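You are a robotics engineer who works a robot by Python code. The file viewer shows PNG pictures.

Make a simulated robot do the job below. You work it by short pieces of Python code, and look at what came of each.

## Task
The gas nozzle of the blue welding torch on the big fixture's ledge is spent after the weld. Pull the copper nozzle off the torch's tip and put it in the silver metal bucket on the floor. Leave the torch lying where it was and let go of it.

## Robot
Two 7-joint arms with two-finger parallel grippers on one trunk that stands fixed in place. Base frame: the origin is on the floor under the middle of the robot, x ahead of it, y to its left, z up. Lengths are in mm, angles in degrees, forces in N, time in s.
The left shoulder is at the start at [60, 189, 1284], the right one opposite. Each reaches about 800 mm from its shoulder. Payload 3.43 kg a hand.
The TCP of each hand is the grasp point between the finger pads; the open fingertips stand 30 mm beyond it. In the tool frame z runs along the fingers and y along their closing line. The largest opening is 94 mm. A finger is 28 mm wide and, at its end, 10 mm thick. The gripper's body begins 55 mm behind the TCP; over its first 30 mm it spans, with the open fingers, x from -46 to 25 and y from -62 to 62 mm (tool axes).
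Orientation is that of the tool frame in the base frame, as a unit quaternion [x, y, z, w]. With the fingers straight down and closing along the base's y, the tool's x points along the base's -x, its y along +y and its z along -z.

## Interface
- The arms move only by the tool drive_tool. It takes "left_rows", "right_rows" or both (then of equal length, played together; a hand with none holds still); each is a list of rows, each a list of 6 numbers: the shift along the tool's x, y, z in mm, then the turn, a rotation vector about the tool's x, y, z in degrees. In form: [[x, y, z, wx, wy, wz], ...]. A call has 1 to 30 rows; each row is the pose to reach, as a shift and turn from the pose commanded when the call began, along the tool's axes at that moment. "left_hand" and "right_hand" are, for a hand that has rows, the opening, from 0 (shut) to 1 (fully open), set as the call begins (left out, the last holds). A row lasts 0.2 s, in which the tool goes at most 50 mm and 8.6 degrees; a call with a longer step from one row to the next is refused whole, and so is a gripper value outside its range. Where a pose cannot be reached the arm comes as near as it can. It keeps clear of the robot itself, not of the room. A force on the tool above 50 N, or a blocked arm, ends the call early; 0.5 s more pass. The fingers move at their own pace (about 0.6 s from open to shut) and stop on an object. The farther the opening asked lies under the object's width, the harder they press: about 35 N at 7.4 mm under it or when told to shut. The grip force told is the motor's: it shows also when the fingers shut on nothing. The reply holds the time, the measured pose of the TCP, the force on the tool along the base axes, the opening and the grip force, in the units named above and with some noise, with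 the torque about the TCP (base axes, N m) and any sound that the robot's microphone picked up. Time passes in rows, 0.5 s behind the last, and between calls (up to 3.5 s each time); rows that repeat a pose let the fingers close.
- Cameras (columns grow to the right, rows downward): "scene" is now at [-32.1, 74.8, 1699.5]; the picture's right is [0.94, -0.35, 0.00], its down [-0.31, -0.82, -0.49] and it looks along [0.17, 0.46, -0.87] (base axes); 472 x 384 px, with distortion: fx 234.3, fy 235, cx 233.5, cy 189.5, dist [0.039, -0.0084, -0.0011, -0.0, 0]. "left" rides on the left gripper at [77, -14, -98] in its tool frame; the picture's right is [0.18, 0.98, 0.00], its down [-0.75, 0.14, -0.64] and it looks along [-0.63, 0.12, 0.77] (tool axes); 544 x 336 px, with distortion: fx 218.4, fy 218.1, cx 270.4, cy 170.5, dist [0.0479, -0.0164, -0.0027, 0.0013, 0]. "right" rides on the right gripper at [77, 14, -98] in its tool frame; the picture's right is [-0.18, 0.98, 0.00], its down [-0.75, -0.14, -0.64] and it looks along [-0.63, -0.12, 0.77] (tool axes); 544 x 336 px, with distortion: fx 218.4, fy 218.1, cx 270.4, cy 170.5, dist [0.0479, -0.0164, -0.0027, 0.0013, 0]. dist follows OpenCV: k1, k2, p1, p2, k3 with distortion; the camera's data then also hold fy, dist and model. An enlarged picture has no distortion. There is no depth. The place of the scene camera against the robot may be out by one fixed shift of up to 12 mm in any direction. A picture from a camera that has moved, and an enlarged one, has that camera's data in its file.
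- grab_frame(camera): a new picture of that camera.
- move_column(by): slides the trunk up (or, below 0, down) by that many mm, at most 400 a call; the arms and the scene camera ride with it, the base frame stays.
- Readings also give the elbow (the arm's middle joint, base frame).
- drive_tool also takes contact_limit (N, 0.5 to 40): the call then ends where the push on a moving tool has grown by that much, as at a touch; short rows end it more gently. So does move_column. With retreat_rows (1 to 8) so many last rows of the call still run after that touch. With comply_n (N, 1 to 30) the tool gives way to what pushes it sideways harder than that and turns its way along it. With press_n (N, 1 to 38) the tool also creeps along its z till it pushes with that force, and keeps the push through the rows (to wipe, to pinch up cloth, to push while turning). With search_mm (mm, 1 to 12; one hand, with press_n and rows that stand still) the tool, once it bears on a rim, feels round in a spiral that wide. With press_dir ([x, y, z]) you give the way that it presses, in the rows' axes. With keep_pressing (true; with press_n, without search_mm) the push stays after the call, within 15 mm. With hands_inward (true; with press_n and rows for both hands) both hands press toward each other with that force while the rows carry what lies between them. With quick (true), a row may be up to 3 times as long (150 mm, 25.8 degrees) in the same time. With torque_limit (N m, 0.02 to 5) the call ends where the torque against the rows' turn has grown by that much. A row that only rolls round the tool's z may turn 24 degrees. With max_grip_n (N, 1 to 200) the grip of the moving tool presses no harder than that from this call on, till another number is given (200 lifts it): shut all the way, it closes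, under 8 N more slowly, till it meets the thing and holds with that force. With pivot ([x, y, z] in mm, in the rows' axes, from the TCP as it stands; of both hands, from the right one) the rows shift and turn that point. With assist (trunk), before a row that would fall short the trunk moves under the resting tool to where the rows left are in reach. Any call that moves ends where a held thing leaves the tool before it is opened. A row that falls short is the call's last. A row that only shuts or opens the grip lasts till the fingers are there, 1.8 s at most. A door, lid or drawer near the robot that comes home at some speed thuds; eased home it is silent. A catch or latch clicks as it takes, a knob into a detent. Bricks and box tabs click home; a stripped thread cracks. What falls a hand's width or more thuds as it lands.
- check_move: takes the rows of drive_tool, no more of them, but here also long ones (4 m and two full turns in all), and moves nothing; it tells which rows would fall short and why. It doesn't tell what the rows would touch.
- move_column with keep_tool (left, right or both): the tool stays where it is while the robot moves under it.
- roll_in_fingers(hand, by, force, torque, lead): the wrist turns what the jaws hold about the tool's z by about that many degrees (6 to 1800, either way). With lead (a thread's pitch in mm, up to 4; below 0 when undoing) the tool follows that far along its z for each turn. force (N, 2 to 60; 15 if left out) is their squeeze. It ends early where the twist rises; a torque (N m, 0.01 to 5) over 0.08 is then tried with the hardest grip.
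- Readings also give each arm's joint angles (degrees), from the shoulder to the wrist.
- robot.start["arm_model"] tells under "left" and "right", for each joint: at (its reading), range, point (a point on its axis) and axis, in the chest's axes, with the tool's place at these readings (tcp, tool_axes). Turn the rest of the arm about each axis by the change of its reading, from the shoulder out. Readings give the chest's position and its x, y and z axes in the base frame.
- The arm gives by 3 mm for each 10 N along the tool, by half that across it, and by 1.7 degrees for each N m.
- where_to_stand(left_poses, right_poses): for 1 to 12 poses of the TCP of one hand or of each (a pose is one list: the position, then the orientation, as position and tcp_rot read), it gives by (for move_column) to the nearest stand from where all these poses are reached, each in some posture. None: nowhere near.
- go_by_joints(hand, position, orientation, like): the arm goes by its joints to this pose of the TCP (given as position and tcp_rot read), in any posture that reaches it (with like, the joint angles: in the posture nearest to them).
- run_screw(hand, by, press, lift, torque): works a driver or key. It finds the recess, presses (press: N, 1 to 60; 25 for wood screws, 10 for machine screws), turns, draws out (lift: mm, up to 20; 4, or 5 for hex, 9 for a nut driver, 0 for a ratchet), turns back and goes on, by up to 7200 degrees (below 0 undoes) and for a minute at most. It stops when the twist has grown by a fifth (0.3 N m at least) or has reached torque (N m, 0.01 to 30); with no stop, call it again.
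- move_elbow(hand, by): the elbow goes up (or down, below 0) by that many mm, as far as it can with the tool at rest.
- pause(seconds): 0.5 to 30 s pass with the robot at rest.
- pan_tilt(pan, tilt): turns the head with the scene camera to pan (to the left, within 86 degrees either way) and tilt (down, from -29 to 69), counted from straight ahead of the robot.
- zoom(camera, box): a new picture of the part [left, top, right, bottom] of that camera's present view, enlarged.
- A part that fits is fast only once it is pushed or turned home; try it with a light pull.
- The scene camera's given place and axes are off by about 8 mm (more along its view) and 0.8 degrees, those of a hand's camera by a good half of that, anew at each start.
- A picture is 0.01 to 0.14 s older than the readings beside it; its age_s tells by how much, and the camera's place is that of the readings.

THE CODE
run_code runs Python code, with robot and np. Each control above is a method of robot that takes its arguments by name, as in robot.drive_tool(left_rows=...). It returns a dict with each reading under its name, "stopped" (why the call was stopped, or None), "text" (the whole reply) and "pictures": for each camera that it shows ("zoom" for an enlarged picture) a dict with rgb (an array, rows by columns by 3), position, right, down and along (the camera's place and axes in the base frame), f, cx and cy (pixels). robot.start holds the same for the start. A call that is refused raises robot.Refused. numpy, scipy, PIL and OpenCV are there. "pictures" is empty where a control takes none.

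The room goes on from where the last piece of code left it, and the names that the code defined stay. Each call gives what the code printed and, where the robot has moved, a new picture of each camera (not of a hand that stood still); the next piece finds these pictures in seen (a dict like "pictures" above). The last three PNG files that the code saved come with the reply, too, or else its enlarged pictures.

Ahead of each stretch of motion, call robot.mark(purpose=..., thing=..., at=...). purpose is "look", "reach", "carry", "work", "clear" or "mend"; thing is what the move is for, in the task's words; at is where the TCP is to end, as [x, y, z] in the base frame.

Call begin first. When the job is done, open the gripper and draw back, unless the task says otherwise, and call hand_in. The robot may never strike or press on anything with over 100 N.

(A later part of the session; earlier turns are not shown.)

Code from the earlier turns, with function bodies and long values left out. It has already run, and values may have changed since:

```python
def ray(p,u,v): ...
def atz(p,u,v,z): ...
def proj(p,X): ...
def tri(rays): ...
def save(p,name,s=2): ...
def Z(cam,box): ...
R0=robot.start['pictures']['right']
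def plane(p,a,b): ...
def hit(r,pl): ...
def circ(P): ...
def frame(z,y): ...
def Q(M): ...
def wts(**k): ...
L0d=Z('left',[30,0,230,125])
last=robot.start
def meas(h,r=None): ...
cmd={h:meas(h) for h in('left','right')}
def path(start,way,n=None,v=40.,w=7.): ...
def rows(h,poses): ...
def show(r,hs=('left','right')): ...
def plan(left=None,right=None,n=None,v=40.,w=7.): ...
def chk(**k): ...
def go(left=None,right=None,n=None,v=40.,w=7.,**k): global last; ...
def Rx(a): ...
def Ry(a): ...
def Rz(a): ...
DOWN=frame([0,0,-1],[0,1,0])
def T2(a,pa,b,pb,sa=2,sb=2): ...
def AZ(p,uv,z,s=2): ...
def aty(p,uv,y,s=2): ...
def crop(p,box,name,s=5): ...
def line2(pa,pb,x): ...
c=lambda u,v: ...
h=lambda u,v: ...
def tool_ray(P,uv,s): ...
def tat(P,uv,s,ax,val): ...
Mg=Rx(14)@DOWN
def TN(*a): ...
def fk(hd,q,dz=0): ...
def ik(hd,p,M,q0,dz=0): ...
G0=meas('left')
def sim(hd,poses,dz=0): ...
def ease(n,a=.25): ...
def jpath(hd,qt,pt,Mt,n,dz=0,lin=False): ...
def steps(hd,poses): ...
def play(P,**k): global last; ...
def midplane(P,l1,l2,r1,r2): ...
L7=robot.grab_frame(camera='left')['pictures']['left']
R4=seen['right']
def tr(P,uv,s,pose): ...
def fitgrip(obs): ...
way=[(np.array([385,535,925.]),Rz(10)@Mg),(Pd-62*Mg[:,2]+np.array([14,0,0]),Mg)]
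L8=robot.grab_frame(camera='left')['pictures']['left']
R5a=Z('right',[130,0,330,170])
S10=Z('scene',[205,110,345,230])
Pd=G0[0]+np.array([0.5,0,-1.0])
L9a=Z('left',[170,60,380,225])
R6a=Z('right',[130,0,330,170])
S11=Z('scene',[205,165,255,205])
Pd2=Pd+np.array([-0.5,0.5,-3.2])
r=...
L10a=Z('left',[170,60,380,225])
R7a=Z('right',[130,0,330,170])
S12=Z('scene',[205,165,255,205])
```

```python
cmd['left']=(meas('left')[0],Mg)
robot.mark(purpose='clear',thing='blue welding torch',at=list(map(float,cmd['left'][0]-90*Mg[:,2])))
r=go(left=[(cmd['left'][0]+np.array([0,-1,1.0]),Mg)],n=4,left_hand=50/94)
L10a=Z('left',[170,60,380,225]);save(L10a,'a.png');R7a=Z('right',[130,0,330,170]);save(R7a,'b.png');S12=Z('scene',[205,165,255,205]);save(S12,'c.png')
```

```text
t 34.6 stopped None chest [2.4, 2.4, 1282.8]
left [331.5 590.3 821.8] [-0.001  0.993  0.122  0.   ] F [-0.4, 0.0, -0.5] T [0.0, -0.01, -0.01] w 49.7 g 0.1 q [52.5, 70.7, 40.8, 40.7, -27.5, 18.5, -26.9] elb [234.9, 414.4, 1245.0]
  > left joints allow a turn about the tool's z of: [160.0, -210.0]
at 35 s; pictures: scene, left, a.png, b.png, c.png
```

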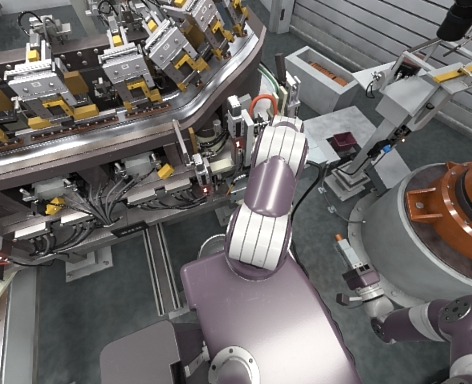

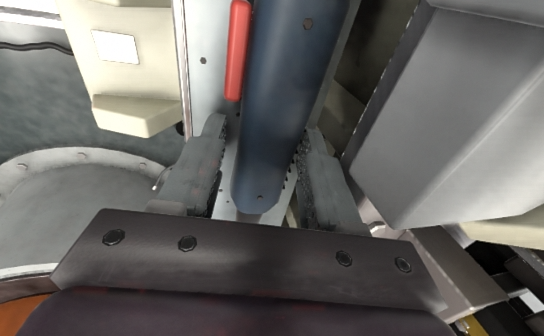

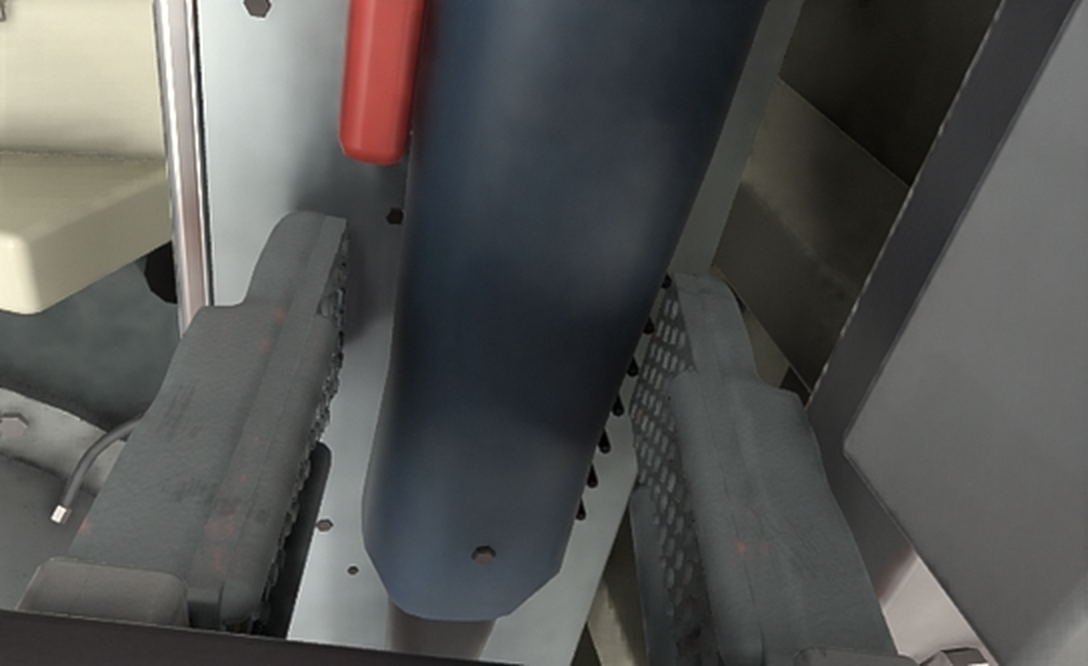

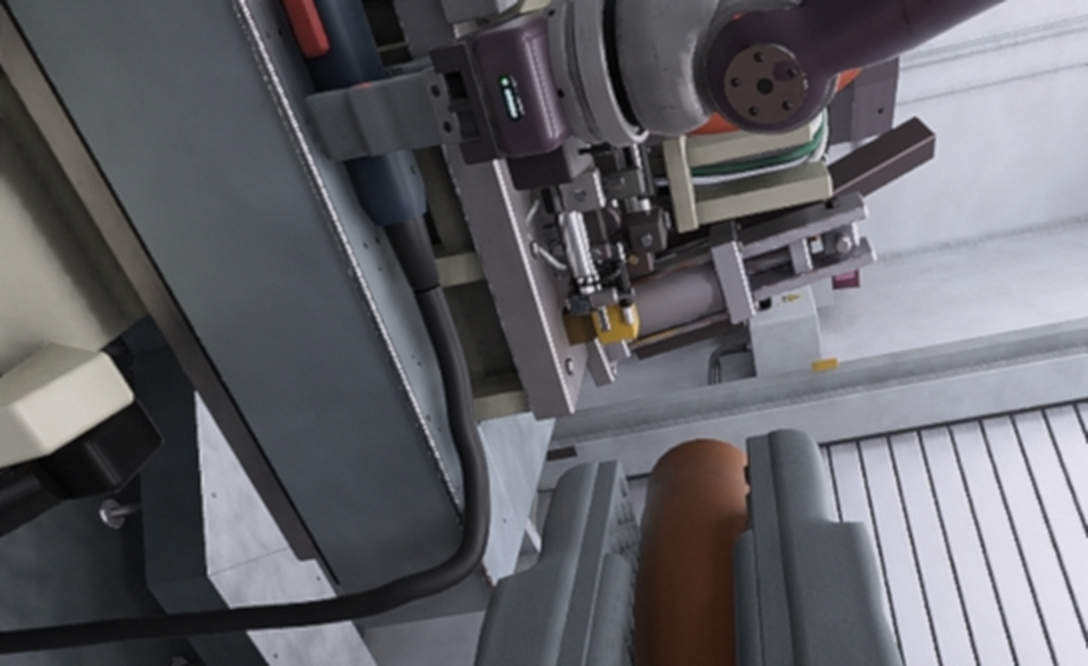

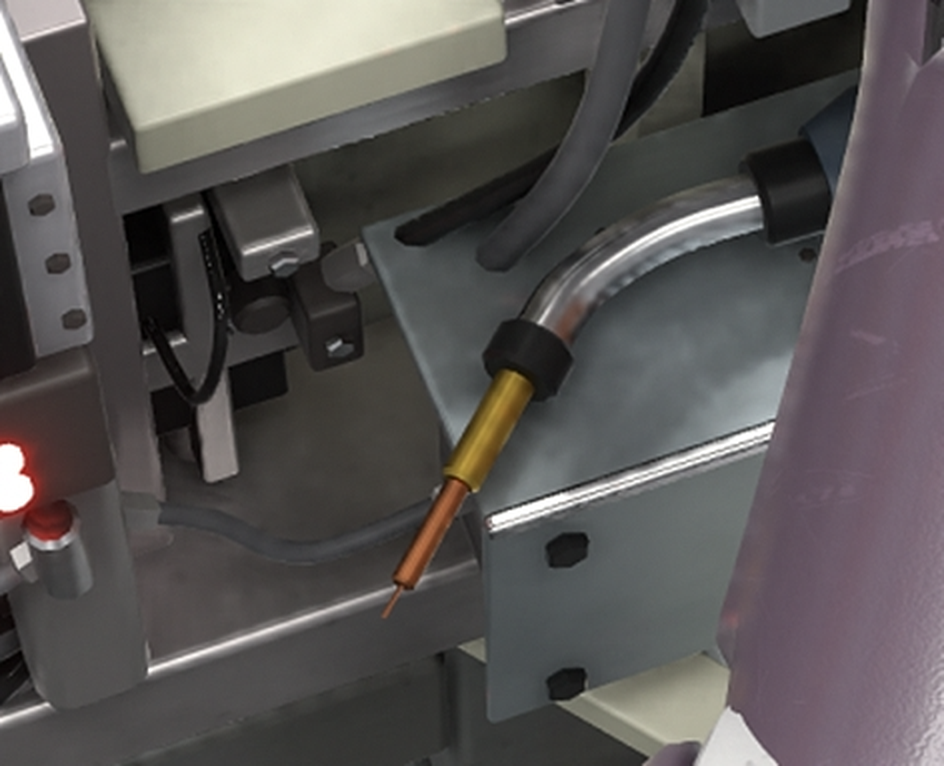

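```python
pr,Mrm=meas('right');axr=Mrm[:,2].copy();axr[2]=0;axr/=np.linalg.norm(axr)
Mh=frame([0,0,-1],np.cross([0,0,-1],-axr));print(Mh)
Ph=pr+Mrm[:,2]*47+np.array([0,0,18])
p0=cmd['left'][0]
way=[(p0-35*Mg[:,2],Mg),(p0-75*Mg[:,2]+np.array([3,-3,0]),Mg),(np.array([350,490,975.]),Rz(8)@Rx(12)@DOWN),(Ph+np.array([0,14,38]),Mh)]
chk(left=way+[(Ph,Mh)],v=35,w=7)
robot.mark(purpose='reach',thing='copper nozzle',at=list(map(float,Ph)))
P=plan(left=way,v=32,w=7);print([ (Mg.T@(p-p0)).round(1) for p,_ in P['left'][:7]])
r=go(left=way,v=32,w=7)
L11=robot.grab_frame(camera='left')['pictures']['left'];L11a=Z('left',[170,10,380,200]);save(L11a,'a.png');R8a=Z('right',[215,40,385,205]);save(R8a,'b.png');S13=Z('scene',[210,135,330,215]);save(S13,'c.png')
```

```text
[[-0.031 -1.     0.   ]
 [-1.     0.031  0.   ]
 [-0.     0.    -1.   ]]
24 rows: every row is in reach
[array([ 0. ,  0.1, -3.3]), array([  0. ,   0.3, -13.3]), array([  0. ,   0.1, -29.8]), array([ -0.8,  -0.5, -53.3]), array([ -3.6,  -4.3, -81.4]), array([  -8.3,  -15.2, -110.6]), array([ -13.7,  -31.4, -139.2])]
t 40.0 stopped None chest [2.5, 0.7, 1279.7]
left [ 352.2  195.  1040.6] [-0.694  0.72   0.001 -0.001] F [-0.5, 0.6, -0.6] T [-0.02, -0.01, 0.0] w 49.7 g 0.1 q [1.1, -5.0, 69.1, 90.9, -0.1, 25.1, 86.9] elb [201.9, 191.4, 1478.3]
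  > left joints allow a turn about the tool's z of: [260.0, -80.0]
at 40 s; pictures: scene, left, a.png, b.png, c.png
```

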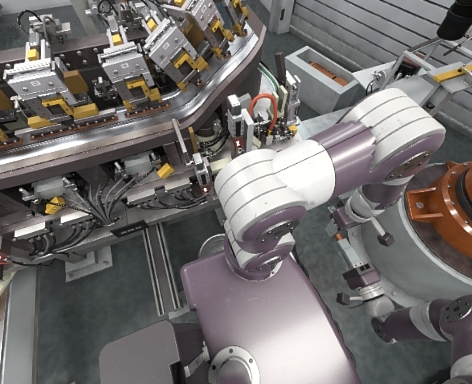

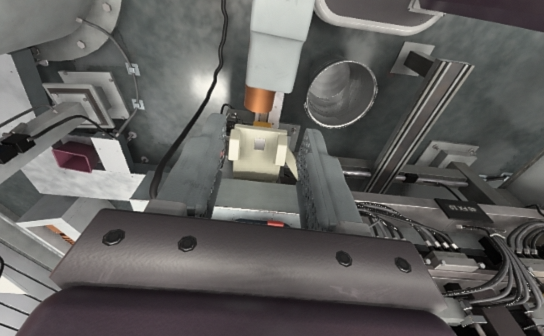

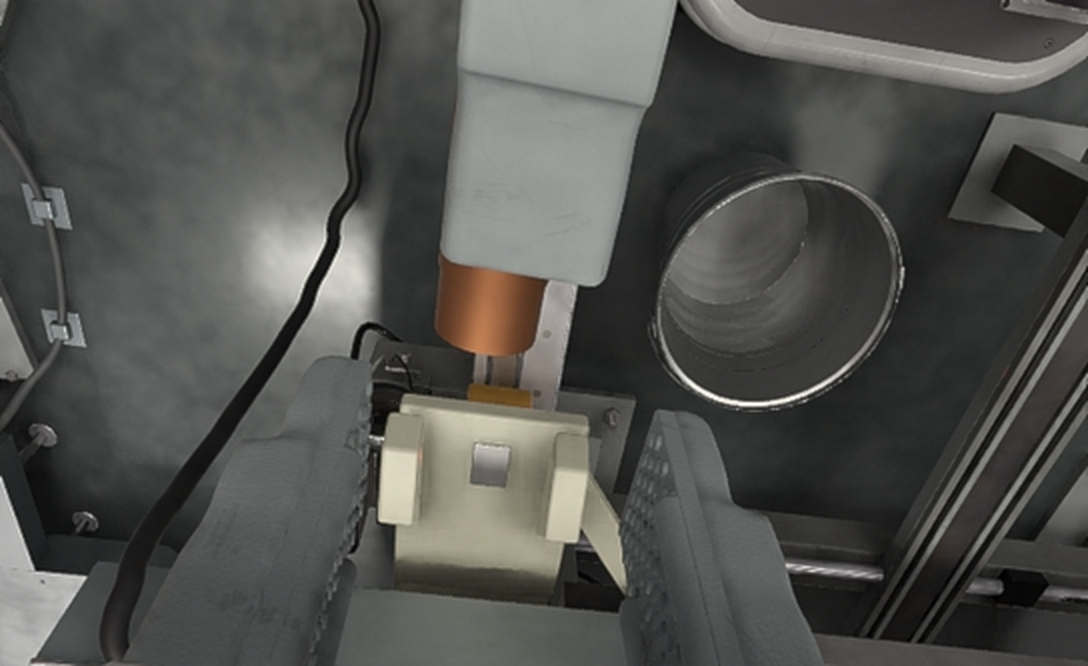

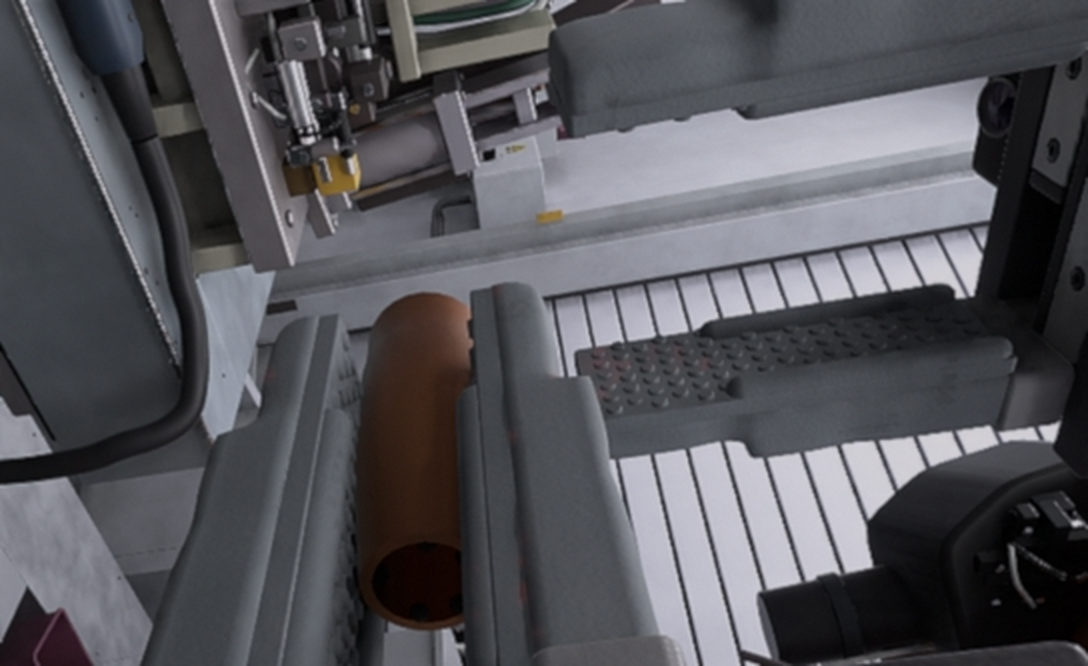

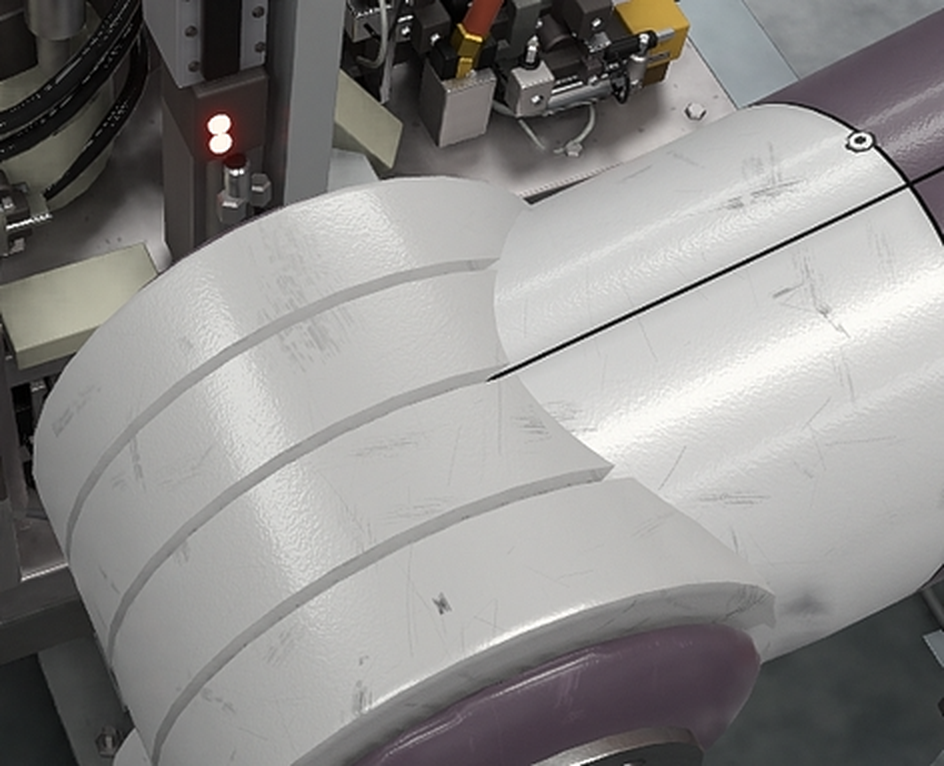

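```python
show(last);pr,Mrm=meas('right');pl_,Ml=meas('left')
zt=pr[2]
print('R tip corners',AZ(L11a,(441,258),zt+19),AZ(L11a,(605,286),zt+19),'model',pr+Mrm@[-14,19,30],pr+Mrm@[14,19,30])
print('nozzle end',AZ(L11a,(436,325),zt),AZ(L11a,(538,340),zt),AZ(L11a,(490,354),zt+10))
print('L tips',AZ(L11a,(370,362),pl_[2]-30),AZ(L11a,(657,410),pl_[2]-30),'model',pl_+Ml@[14,-25,30],pl_+Ml@[14,25,30])
rim=[(795,176),(860,195),(899,270),(880,335),(820,392),(755,405),(690,385),(661,320),(680,250),(730,197)]
for z in (220,245,270):print(z,circ([AZ(L11a,q,z) for q in rim]))
S14=Z('scene',[320,200,380,270]);save(S14,'a.png');R8b=Z('right',[130,0,330,170]);save(R8b,'b.png')
```

```text
t 40.0 stopped None chest [2.5, 0.7, 1279.7]
left [ 352.2  195.  1040.6] [-0.694  0.72   0.001 -0.001] F [-0.5, 0.6, -0.6] T [-0.02, -0.01, 0.0] w 49.7 g 0.1 q [1.1, -5.0, 69.1, 90.9, -0.1, 25.1, 86.9] elb [201.9, 191.4, 1478.3]
right [349.9 134.8 984.4] [0.012 0.706 0.708 0.01 ] F [0.6, 0.5, 0.1] T [0.0, -0.01, 0.01] w 18.2 g 34.6 q [-22.8, 72.4, 31.6, 81.2, -65.5, -92.2, 85.3] elb [331.2, -73.9, 1258.5]
  > left joints allow a turn about the tool's z of: [260.0, -80.0]
R tip corners [ 370.373  165.292 1003.4  ] [ 341.84   165.919 1003.4  ] model [ 364.879  164.295 1003.443] [ 336.893  165.166 1003.524]
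nozzle end [371.416 185.666 984.4  ] [350.255 185.823 984.4  ] [359.953 185.629 994.4  ]
L tips [ 380.915  182.52  1010.6  ] [ 328.732  184.408 1010.6  ] model [ 376.583  180.092 1010.53 ] [ 326.617  181.93  1010.672]
220 (array([  9.106, 436.047]), np.float64(140.6058228892673))
245 (array([ 18.743, 427.378]), np.float64(136.77585386308343))
270 (array([ 28.38 , 418.709]), np.float64(132.94588483689859))
at 40 s; pictures: a.png, b.png
```

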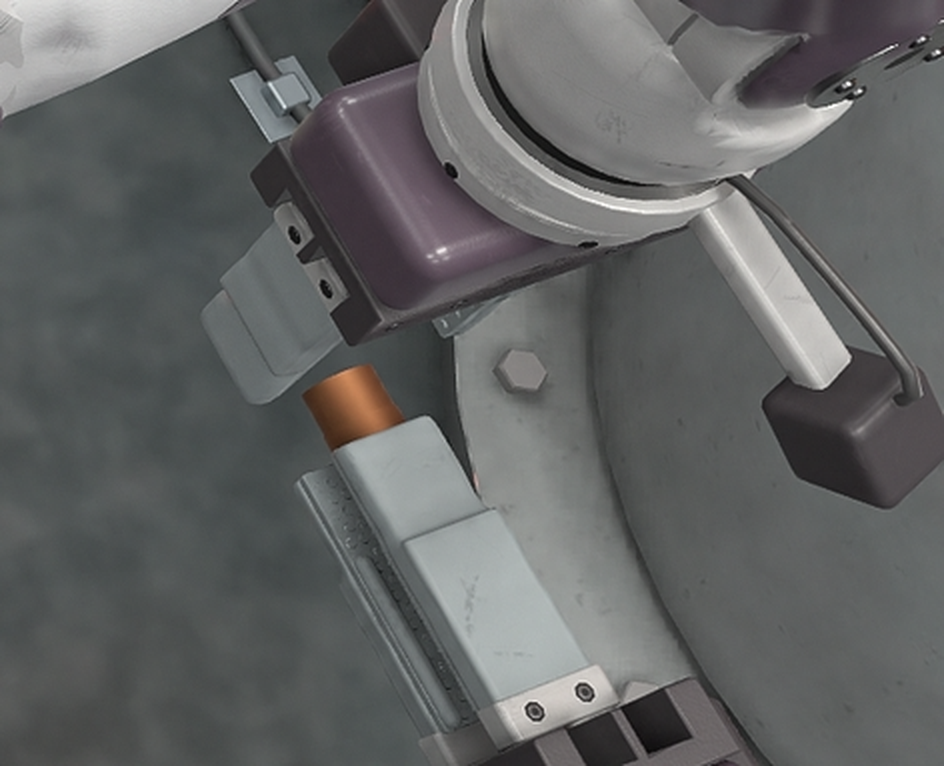

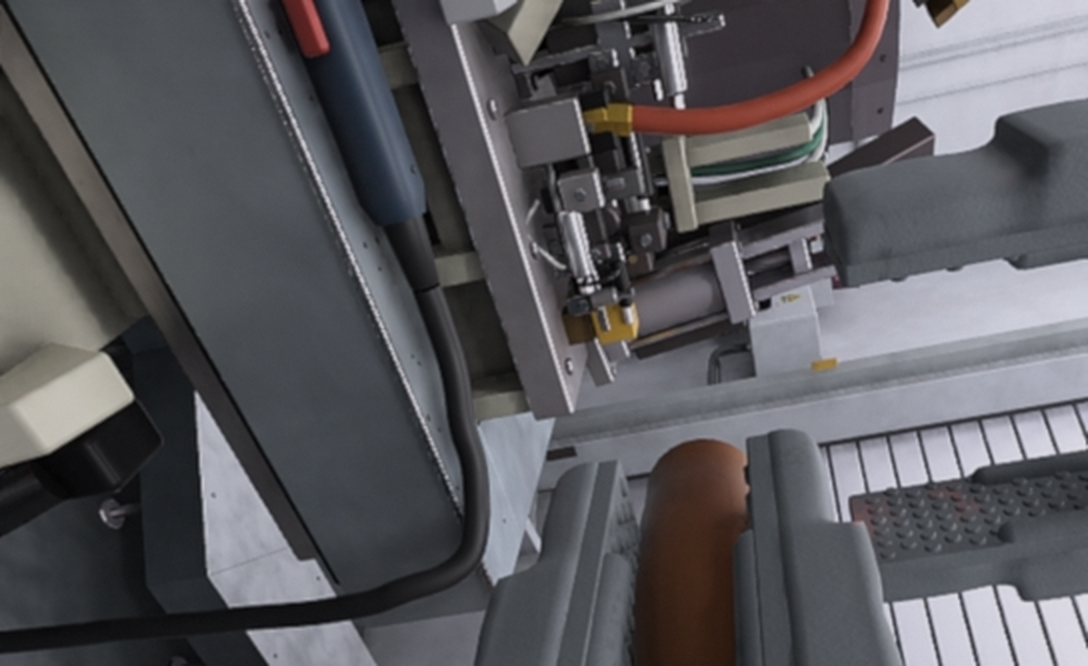

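```python
Ph=np.array([355.5,181,1002.]);print(cmd['left'][0])
way=[(Ph+np.array([0,2,14]),Mh),(Ph,Mh)]
chk(left=way,n=5)
r=go(left=way,n=5,contact_limit=5)
L12a=Z('left',[200,40,350,200]);save(L12a,'a.png');R9a=Z('right',[215,40,385,205]);save(R9a,'b.png');S15=Z('scene',[320,200,380,270]);save(S15,'c.png')
```

```text
[ 351.362  196.077 1040.431]
5 rows: every row is in reach
t 42.1 stopped None chest [2.7, 0.7, 1279.7]
left [ 355.   180.1 1001.8] [-0.694  0.72   0.001 -0.001] F [-0.5, 0.8, -0.3] T [-0.02, -0.03, -0.01] w 49.7 g 0.1 q [-1.8, 2.3, 71.6, 86.0, -0.1, 20.2, 89.8] elb [228.3, 182.4, 1447.6]
  > left joints allow a turn about the tool's z of: [260.0, -80.0]
at 42 s; pictures: scene, left, a.png, b.png, c.png
```

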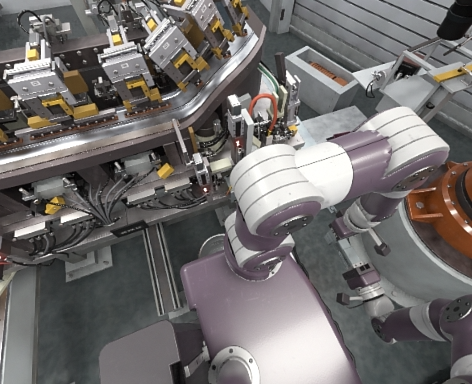

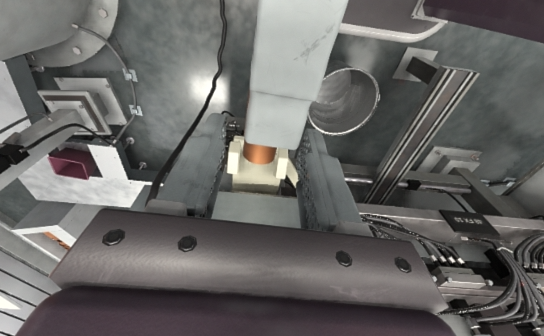

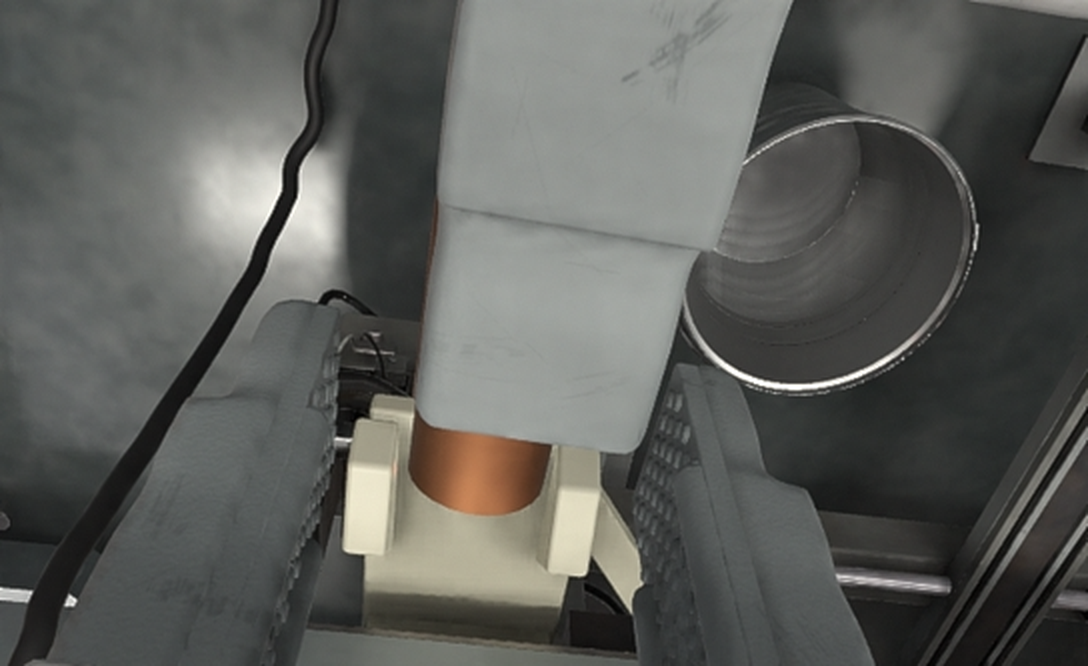

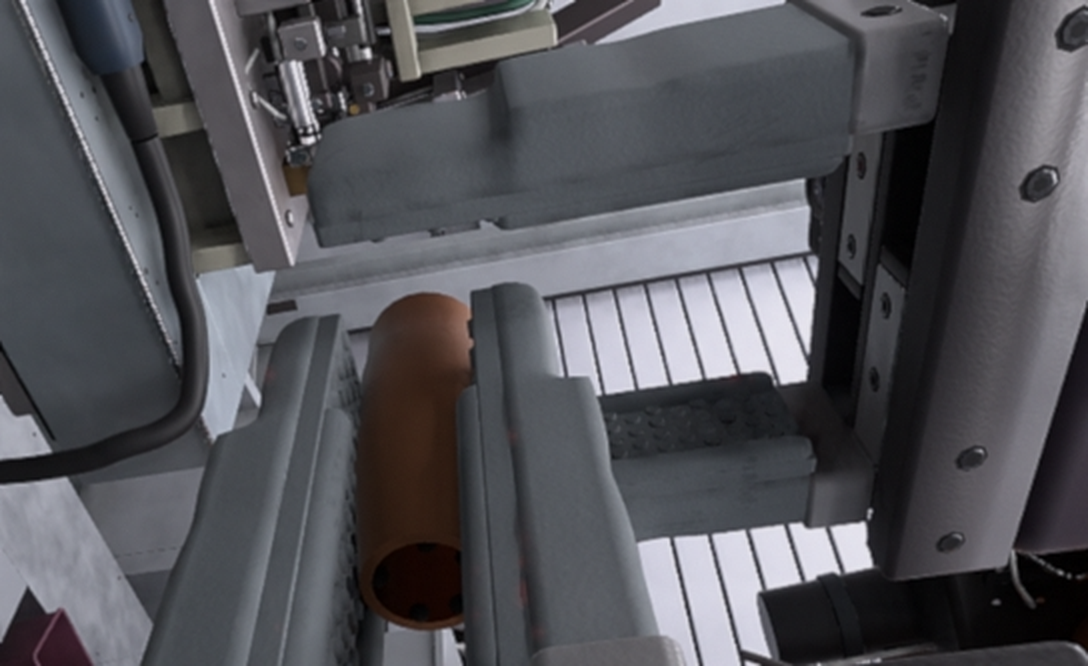

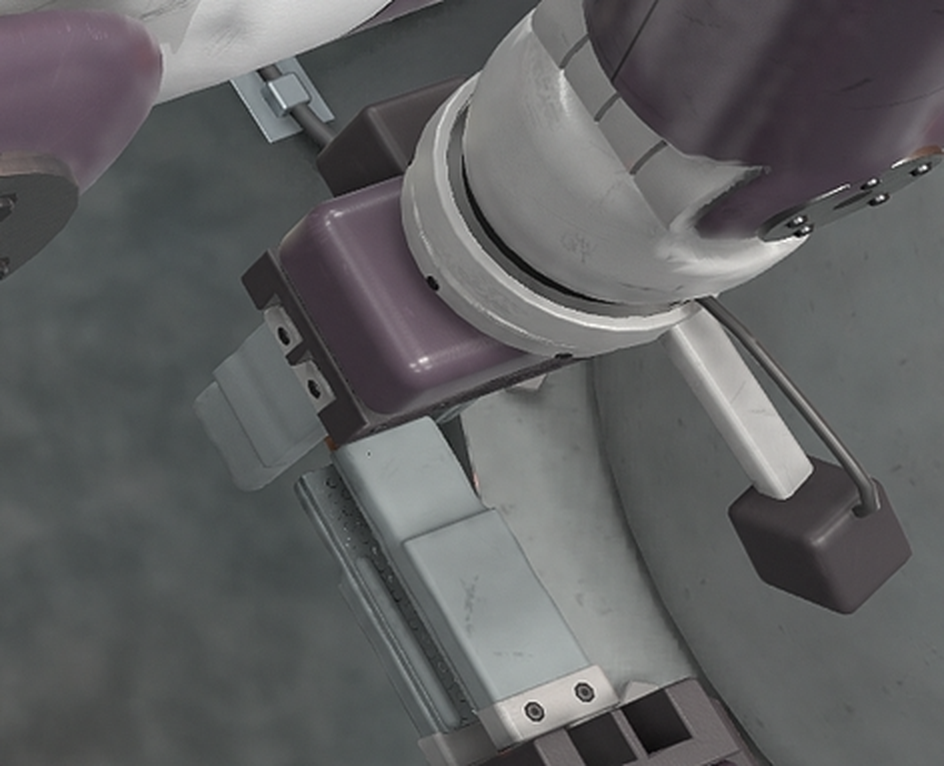

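```python
r=go(left=[(Ph+np.array([.5,.3,0]),Mh)],n=3,left_hand=0.0);show(r,('right',))
L13a=Z('left',[200,40,350,200]);save(L13a,'a.png');R10a=Z('right',[215,40,385,205]);save(R10a,'b.png')
```

```text
t 43.1 stopped None chest [2.6, 0.7, 1279.7]
left [ 356.1  179.  1001.7] [-0.697  0.718  0.    -0.001] F [1.3, 0.1, 0.8] T [0.0, -0.1, 0.04] w 19.2 g 34.2 q [-1.7, 2.5, 71.5, 85.8, 0.0, 20.3, 90.0] elb [228.2, 184.9, 1449.8]
  > left joints allow a turn about the tool's z of: [260.0, -80.0]
t 43.1 stopped None chest [2.6, 0.7, 1279.7]
right [351.7 135.2 983.1] [0.012 0.706 0.708 0.01 ] F [-2.2, 0.7, 0.7] T [-0.01, 0.03, 0.02] w 18.2 g 34.8 q [-22.8, 72.4, 31.6, 81.2, -65.6, -92.3, 85.4] elb [334.6, -73.8, 1255.0]
  > left joints allow a turn about the tool's z of: [260.0, -80.0]
at 43 s; pictures: scene, left, a.png, b.png
```

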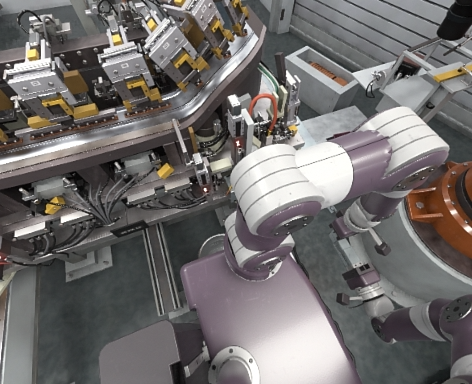

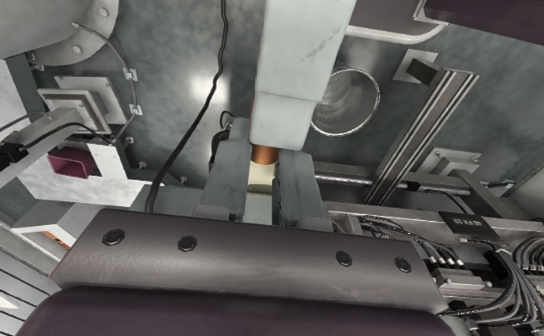

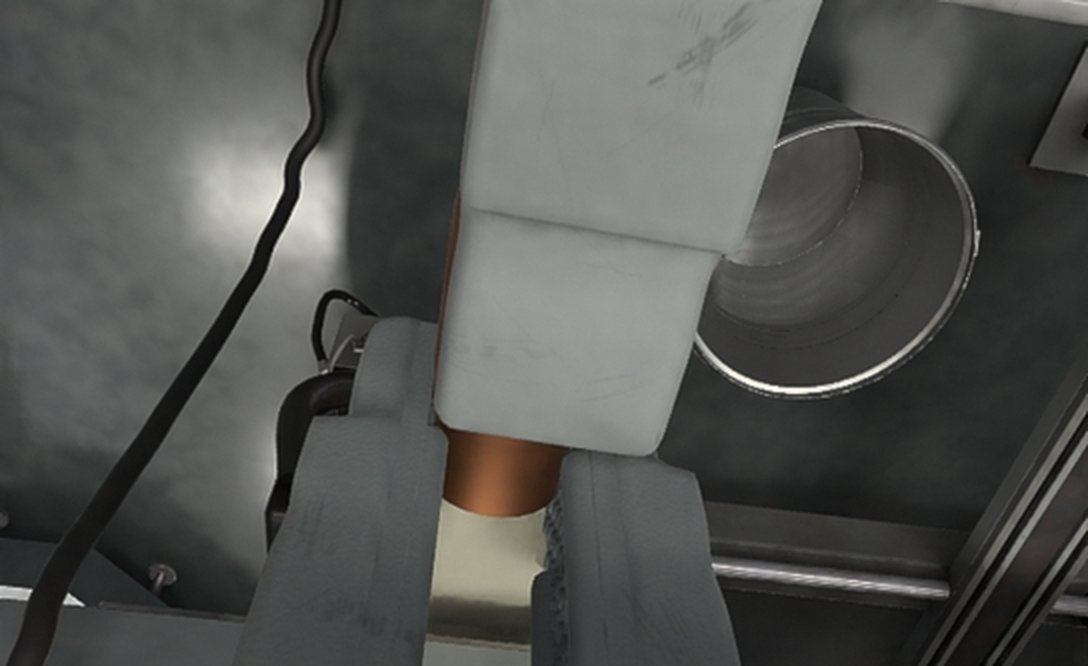

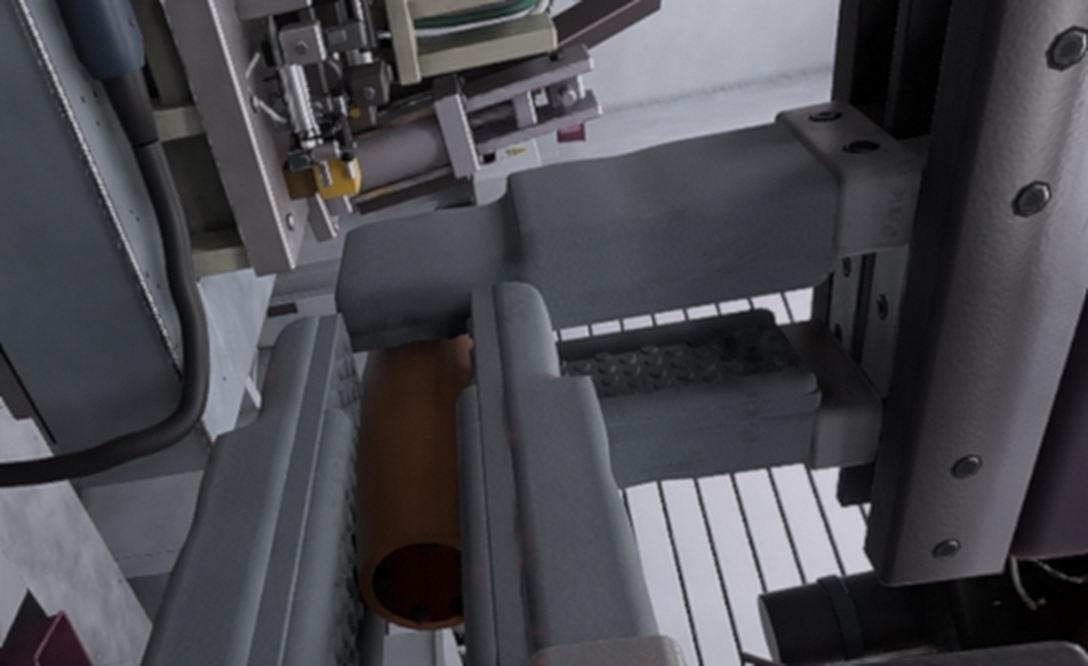

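```python
def line2y(pa,pb,y):
    A=np.array([pa[1],pb[1],[0,1,0]]);return np.linalg.solve(A,[pa[1]@pa[0],pb[1]@pb[0],y])
bt=line2y(plane(L0d,h(157,340),h(1088,497)),plane(L11a,h(577,285),h(555,405)),350);print('beam top',bt,'end',AZ(L0d,(157,340),bt[2]),AZ(L0d,(115,378),bt[2]+30),AZ(L0d,(160,482),bt[2]+30))
print('welder',atz(R0,115,135,60),atz(R0,187,122,60))
pr,Mrc=cmd['right']
rway=[(pr-75*Mrc[:,2],Mrc),(np.array([345,-10,1080.]),Mrc),(np.array([345,-70,1230.]),Mrc)]
Mb=Rz(180)@DOWN;Pb=np.array([-6,428,600.])
lway=[(Ph+np.array([-5,75,0]),Rz(12)@Mh),(np.array([190,400,950.]),Rz(55)@Mh),(np.array([10,428,800.]),Mb),(Pb,Mb)]
chk(left=lway,right=rway,v=35)
P=plan(left=lway,right=rway,v=35)
q=np.array(last['left_joint angles'])
for p_,M_ in P['left'][::2]+P['left'][-1:]:
    q,e=ik('left',p_,M_,q,-4);print(p_.round(),q.round(),round(e,1),fk('left',q,-4)[2][3].round())
print(wts(left=[([-6,428,45],Mb)]))
```

```text
beam top [281.756 350.    464.595] end [286.976 -51.712 464.595] [299.806 -57.398 494.595] [357.584 -56.838 494.595]
welder [ 830.423 -982.683   60.   ] [ 824.943 -540.292   60.   ]
28 rows: every row is in reach
[ 356.  184. 1002.] [-1.  2. 71. 86.  0. 20. 89.] 0.0 [ 229.  186. 1448.]
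[ 355.  210. 1002.] [ 4.  2. 71. 86.  0. 20. 88.] 0.0 [ 229.  200. 1448.]
[ 351.  254. 1002.] [13.  3. 71. 85.  0. 21. 87.] 0.0 [ 226.  226. 1448.]
[325. 308. 996.] [24.  2. 72. 86.  0. 19. 88.] 0.0 [ 215.  258. 1446.]
[272. 357. 981.] [38.  2. 75. 88.  0. 15. 86.] 0.0 [ 192.  293. 1438.]
[213. 392. 960.] [53.  4. 78. 88.  0. 10. 84.] 0.0 [ 164.  326. 1425.]
[159. 407. 935.] [66.  7. 82. 86.  0.  6. 83.] 0.0 [ 134.  352. 1406.]
[ 97. 418. 898.] [81. 15. 84. 80. -1.  1. 79.] 0.0 [  91.  380. 1373.]
[ 41. 425. 852.] [95. 29. 82. 71.  1. -2. 73.] 0.0 [  43.  400. 1329.]
[ 10. 428. 802.] [102.  43.  80.  60.   1.  -3.  77.] 0.0 [  15.  407. 1279.]
[  2. 428. 746.] [104.  60.  74.  49.   1.  -3.  75.] 0.0 [   6.  409. 1223.]
[ -4. 428. 681.] [105.  79.  70.  31.  -4.   1.  79.] 0.0 [   6.  391. 1156.]
[ -6. 428. 630.] [106.  97.  57.  23.  -1.   3.  75.] 0.0 [   8.  379. 1103.]
[ -6. 428. 603.] [106. 107.  48.  19.  -1.   6.  75.] 0.0 [  10.  369. 1074.]
[ -6. 428. 600.] [106. 108.  47.  18.  -1.   6.  75.] 0.0 [  11.  367. 1070.]
by: -700.0
at 43 s; pictures: scene
```

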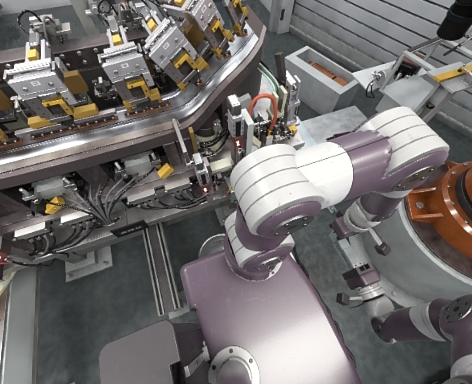

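```python
robot.mark(purpose='clear',thing='copper nozzle',at=list(map(float,pr-70*Mrc[:,2])))
PP={'right':[cmd['right']]*3+path(cmd['right'],[(pr-70*Mrc[:,2],Mrc)],5)}
r=play(PP,right_hand=0.55)
L14a=Z('left',[200,10,350,200]);save(L14a,'a.png');R11a=Z('right',[215,20,385,185]);save(R11a,'b.png')
```

```text
t 45.9 stopped None chest [2.7, 0.2, 1279.7]
left [ 356.   180.8 1001.9] [-0.696  0.718  0.001 -0.001] F [0.1, 0.6, 0.1] T [0.02, 0.0, -0.01] w 19.2 g 35.1 q [-1.8, 2.5, 71.4, 85.8, 0.0, 20.4, 90.0] elb [228.2, 184.9, 1449.8]
right [349.4  67.6 985.1] [0.013 0.706 0.708 0.009] F [-0.5, 0.4, 1.1] T [0.02, 0.0, 0.0] w 52.1 g 0.0 q [-10.0, 71.0, 34.2, 83.9, -78.5, -91.9, 81.3] elb [351.1, -140.1, 1258.1]
  > right joints allow a turn about the tool's z of: [90.0, -270.0]
at 46 s; pictures: scene, right, a.png, b.png
```

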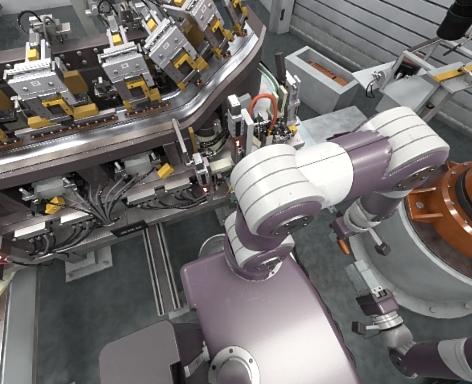

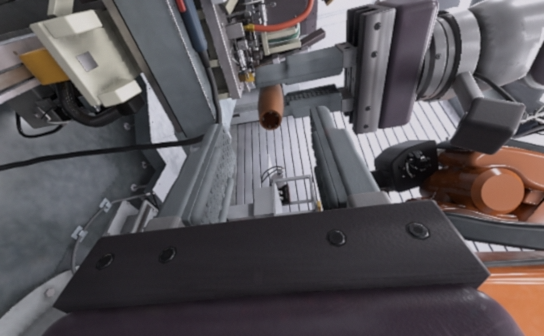

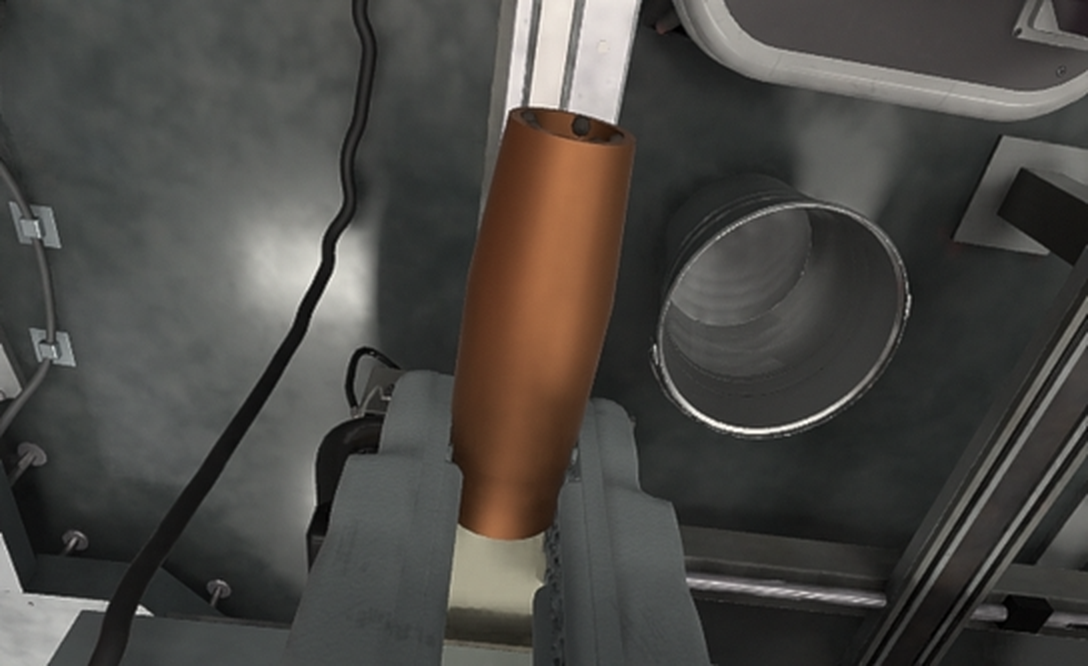

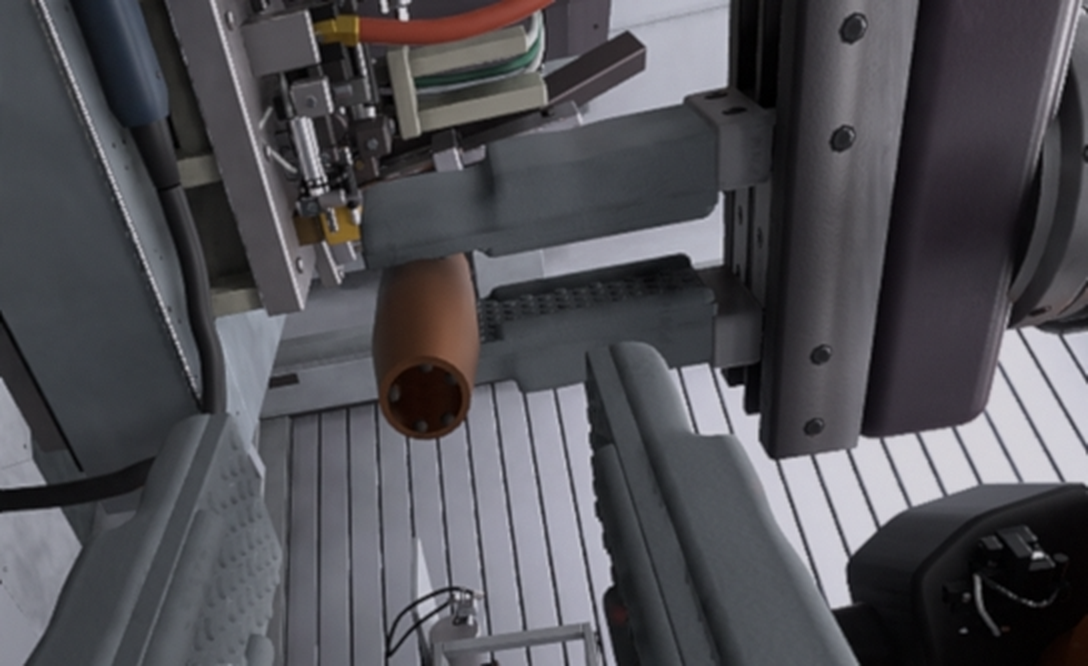

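```python
rway=[(np.array([347,0,1060.]),Mrc),(np.array([345,-70,1220.]),Mrc)]
Pb=np.array([-6,428,630.])
lway=[(Ph+np.array([-10,90,0]),Rz(16)@Mh),(np.array([190,400,950.]),Rz(55)@Mh),(np.array([10,428,800.]),Mb),(Pb,Mb)]
chk(left=lway,right=rway,v=35)
robot.mark(purpose='carry',thing='copper nozzle',at=[-6,428,45])
r=go(left=lway,right=rway,v=35)
L15=robot.grab_frame(camera='left')['pictures']['left'];save(L15,'a.png',3);S16=Z('scene',[150,130,330,300]);save(S16,'b.png')
```

```text
27 rows: every row is in reach
t 52.4 stopped None chest [0.3, 1.3, 1279.3]
left [ -7.  425.4 629.9] [ 1.    -0.001  0.    -0.001] F [0.8, 0.0, -0.2] T [0.03, 0.04, 0.03] w 19.1 g 35.0 q [105.9, 99.4, 43.1, 40.4, -0.9, -3.1, 74.9] elb [-3.7, 407.9, 1104.9]
right [ 344.4  -71.  1220.5] [0.012 0.707 0.707 0.01 ] F [0.0, 0.6, -0.1] T [-0.01, -0.02, 0.01] w 52.1 g 0.1 q [17.6, 33.7, 16.9, 124.3, -105.9, -91.5, 95.2] elb [280.6, -257.5, 1485.9]
  > left joints allow a turn about the tool's z of: [360.0, -260.0]
  > right joints allow a turn about the tool's z of: [80.0, -290.0]
at 52 s; pictures: scene, right, left, a.png, b.png
```

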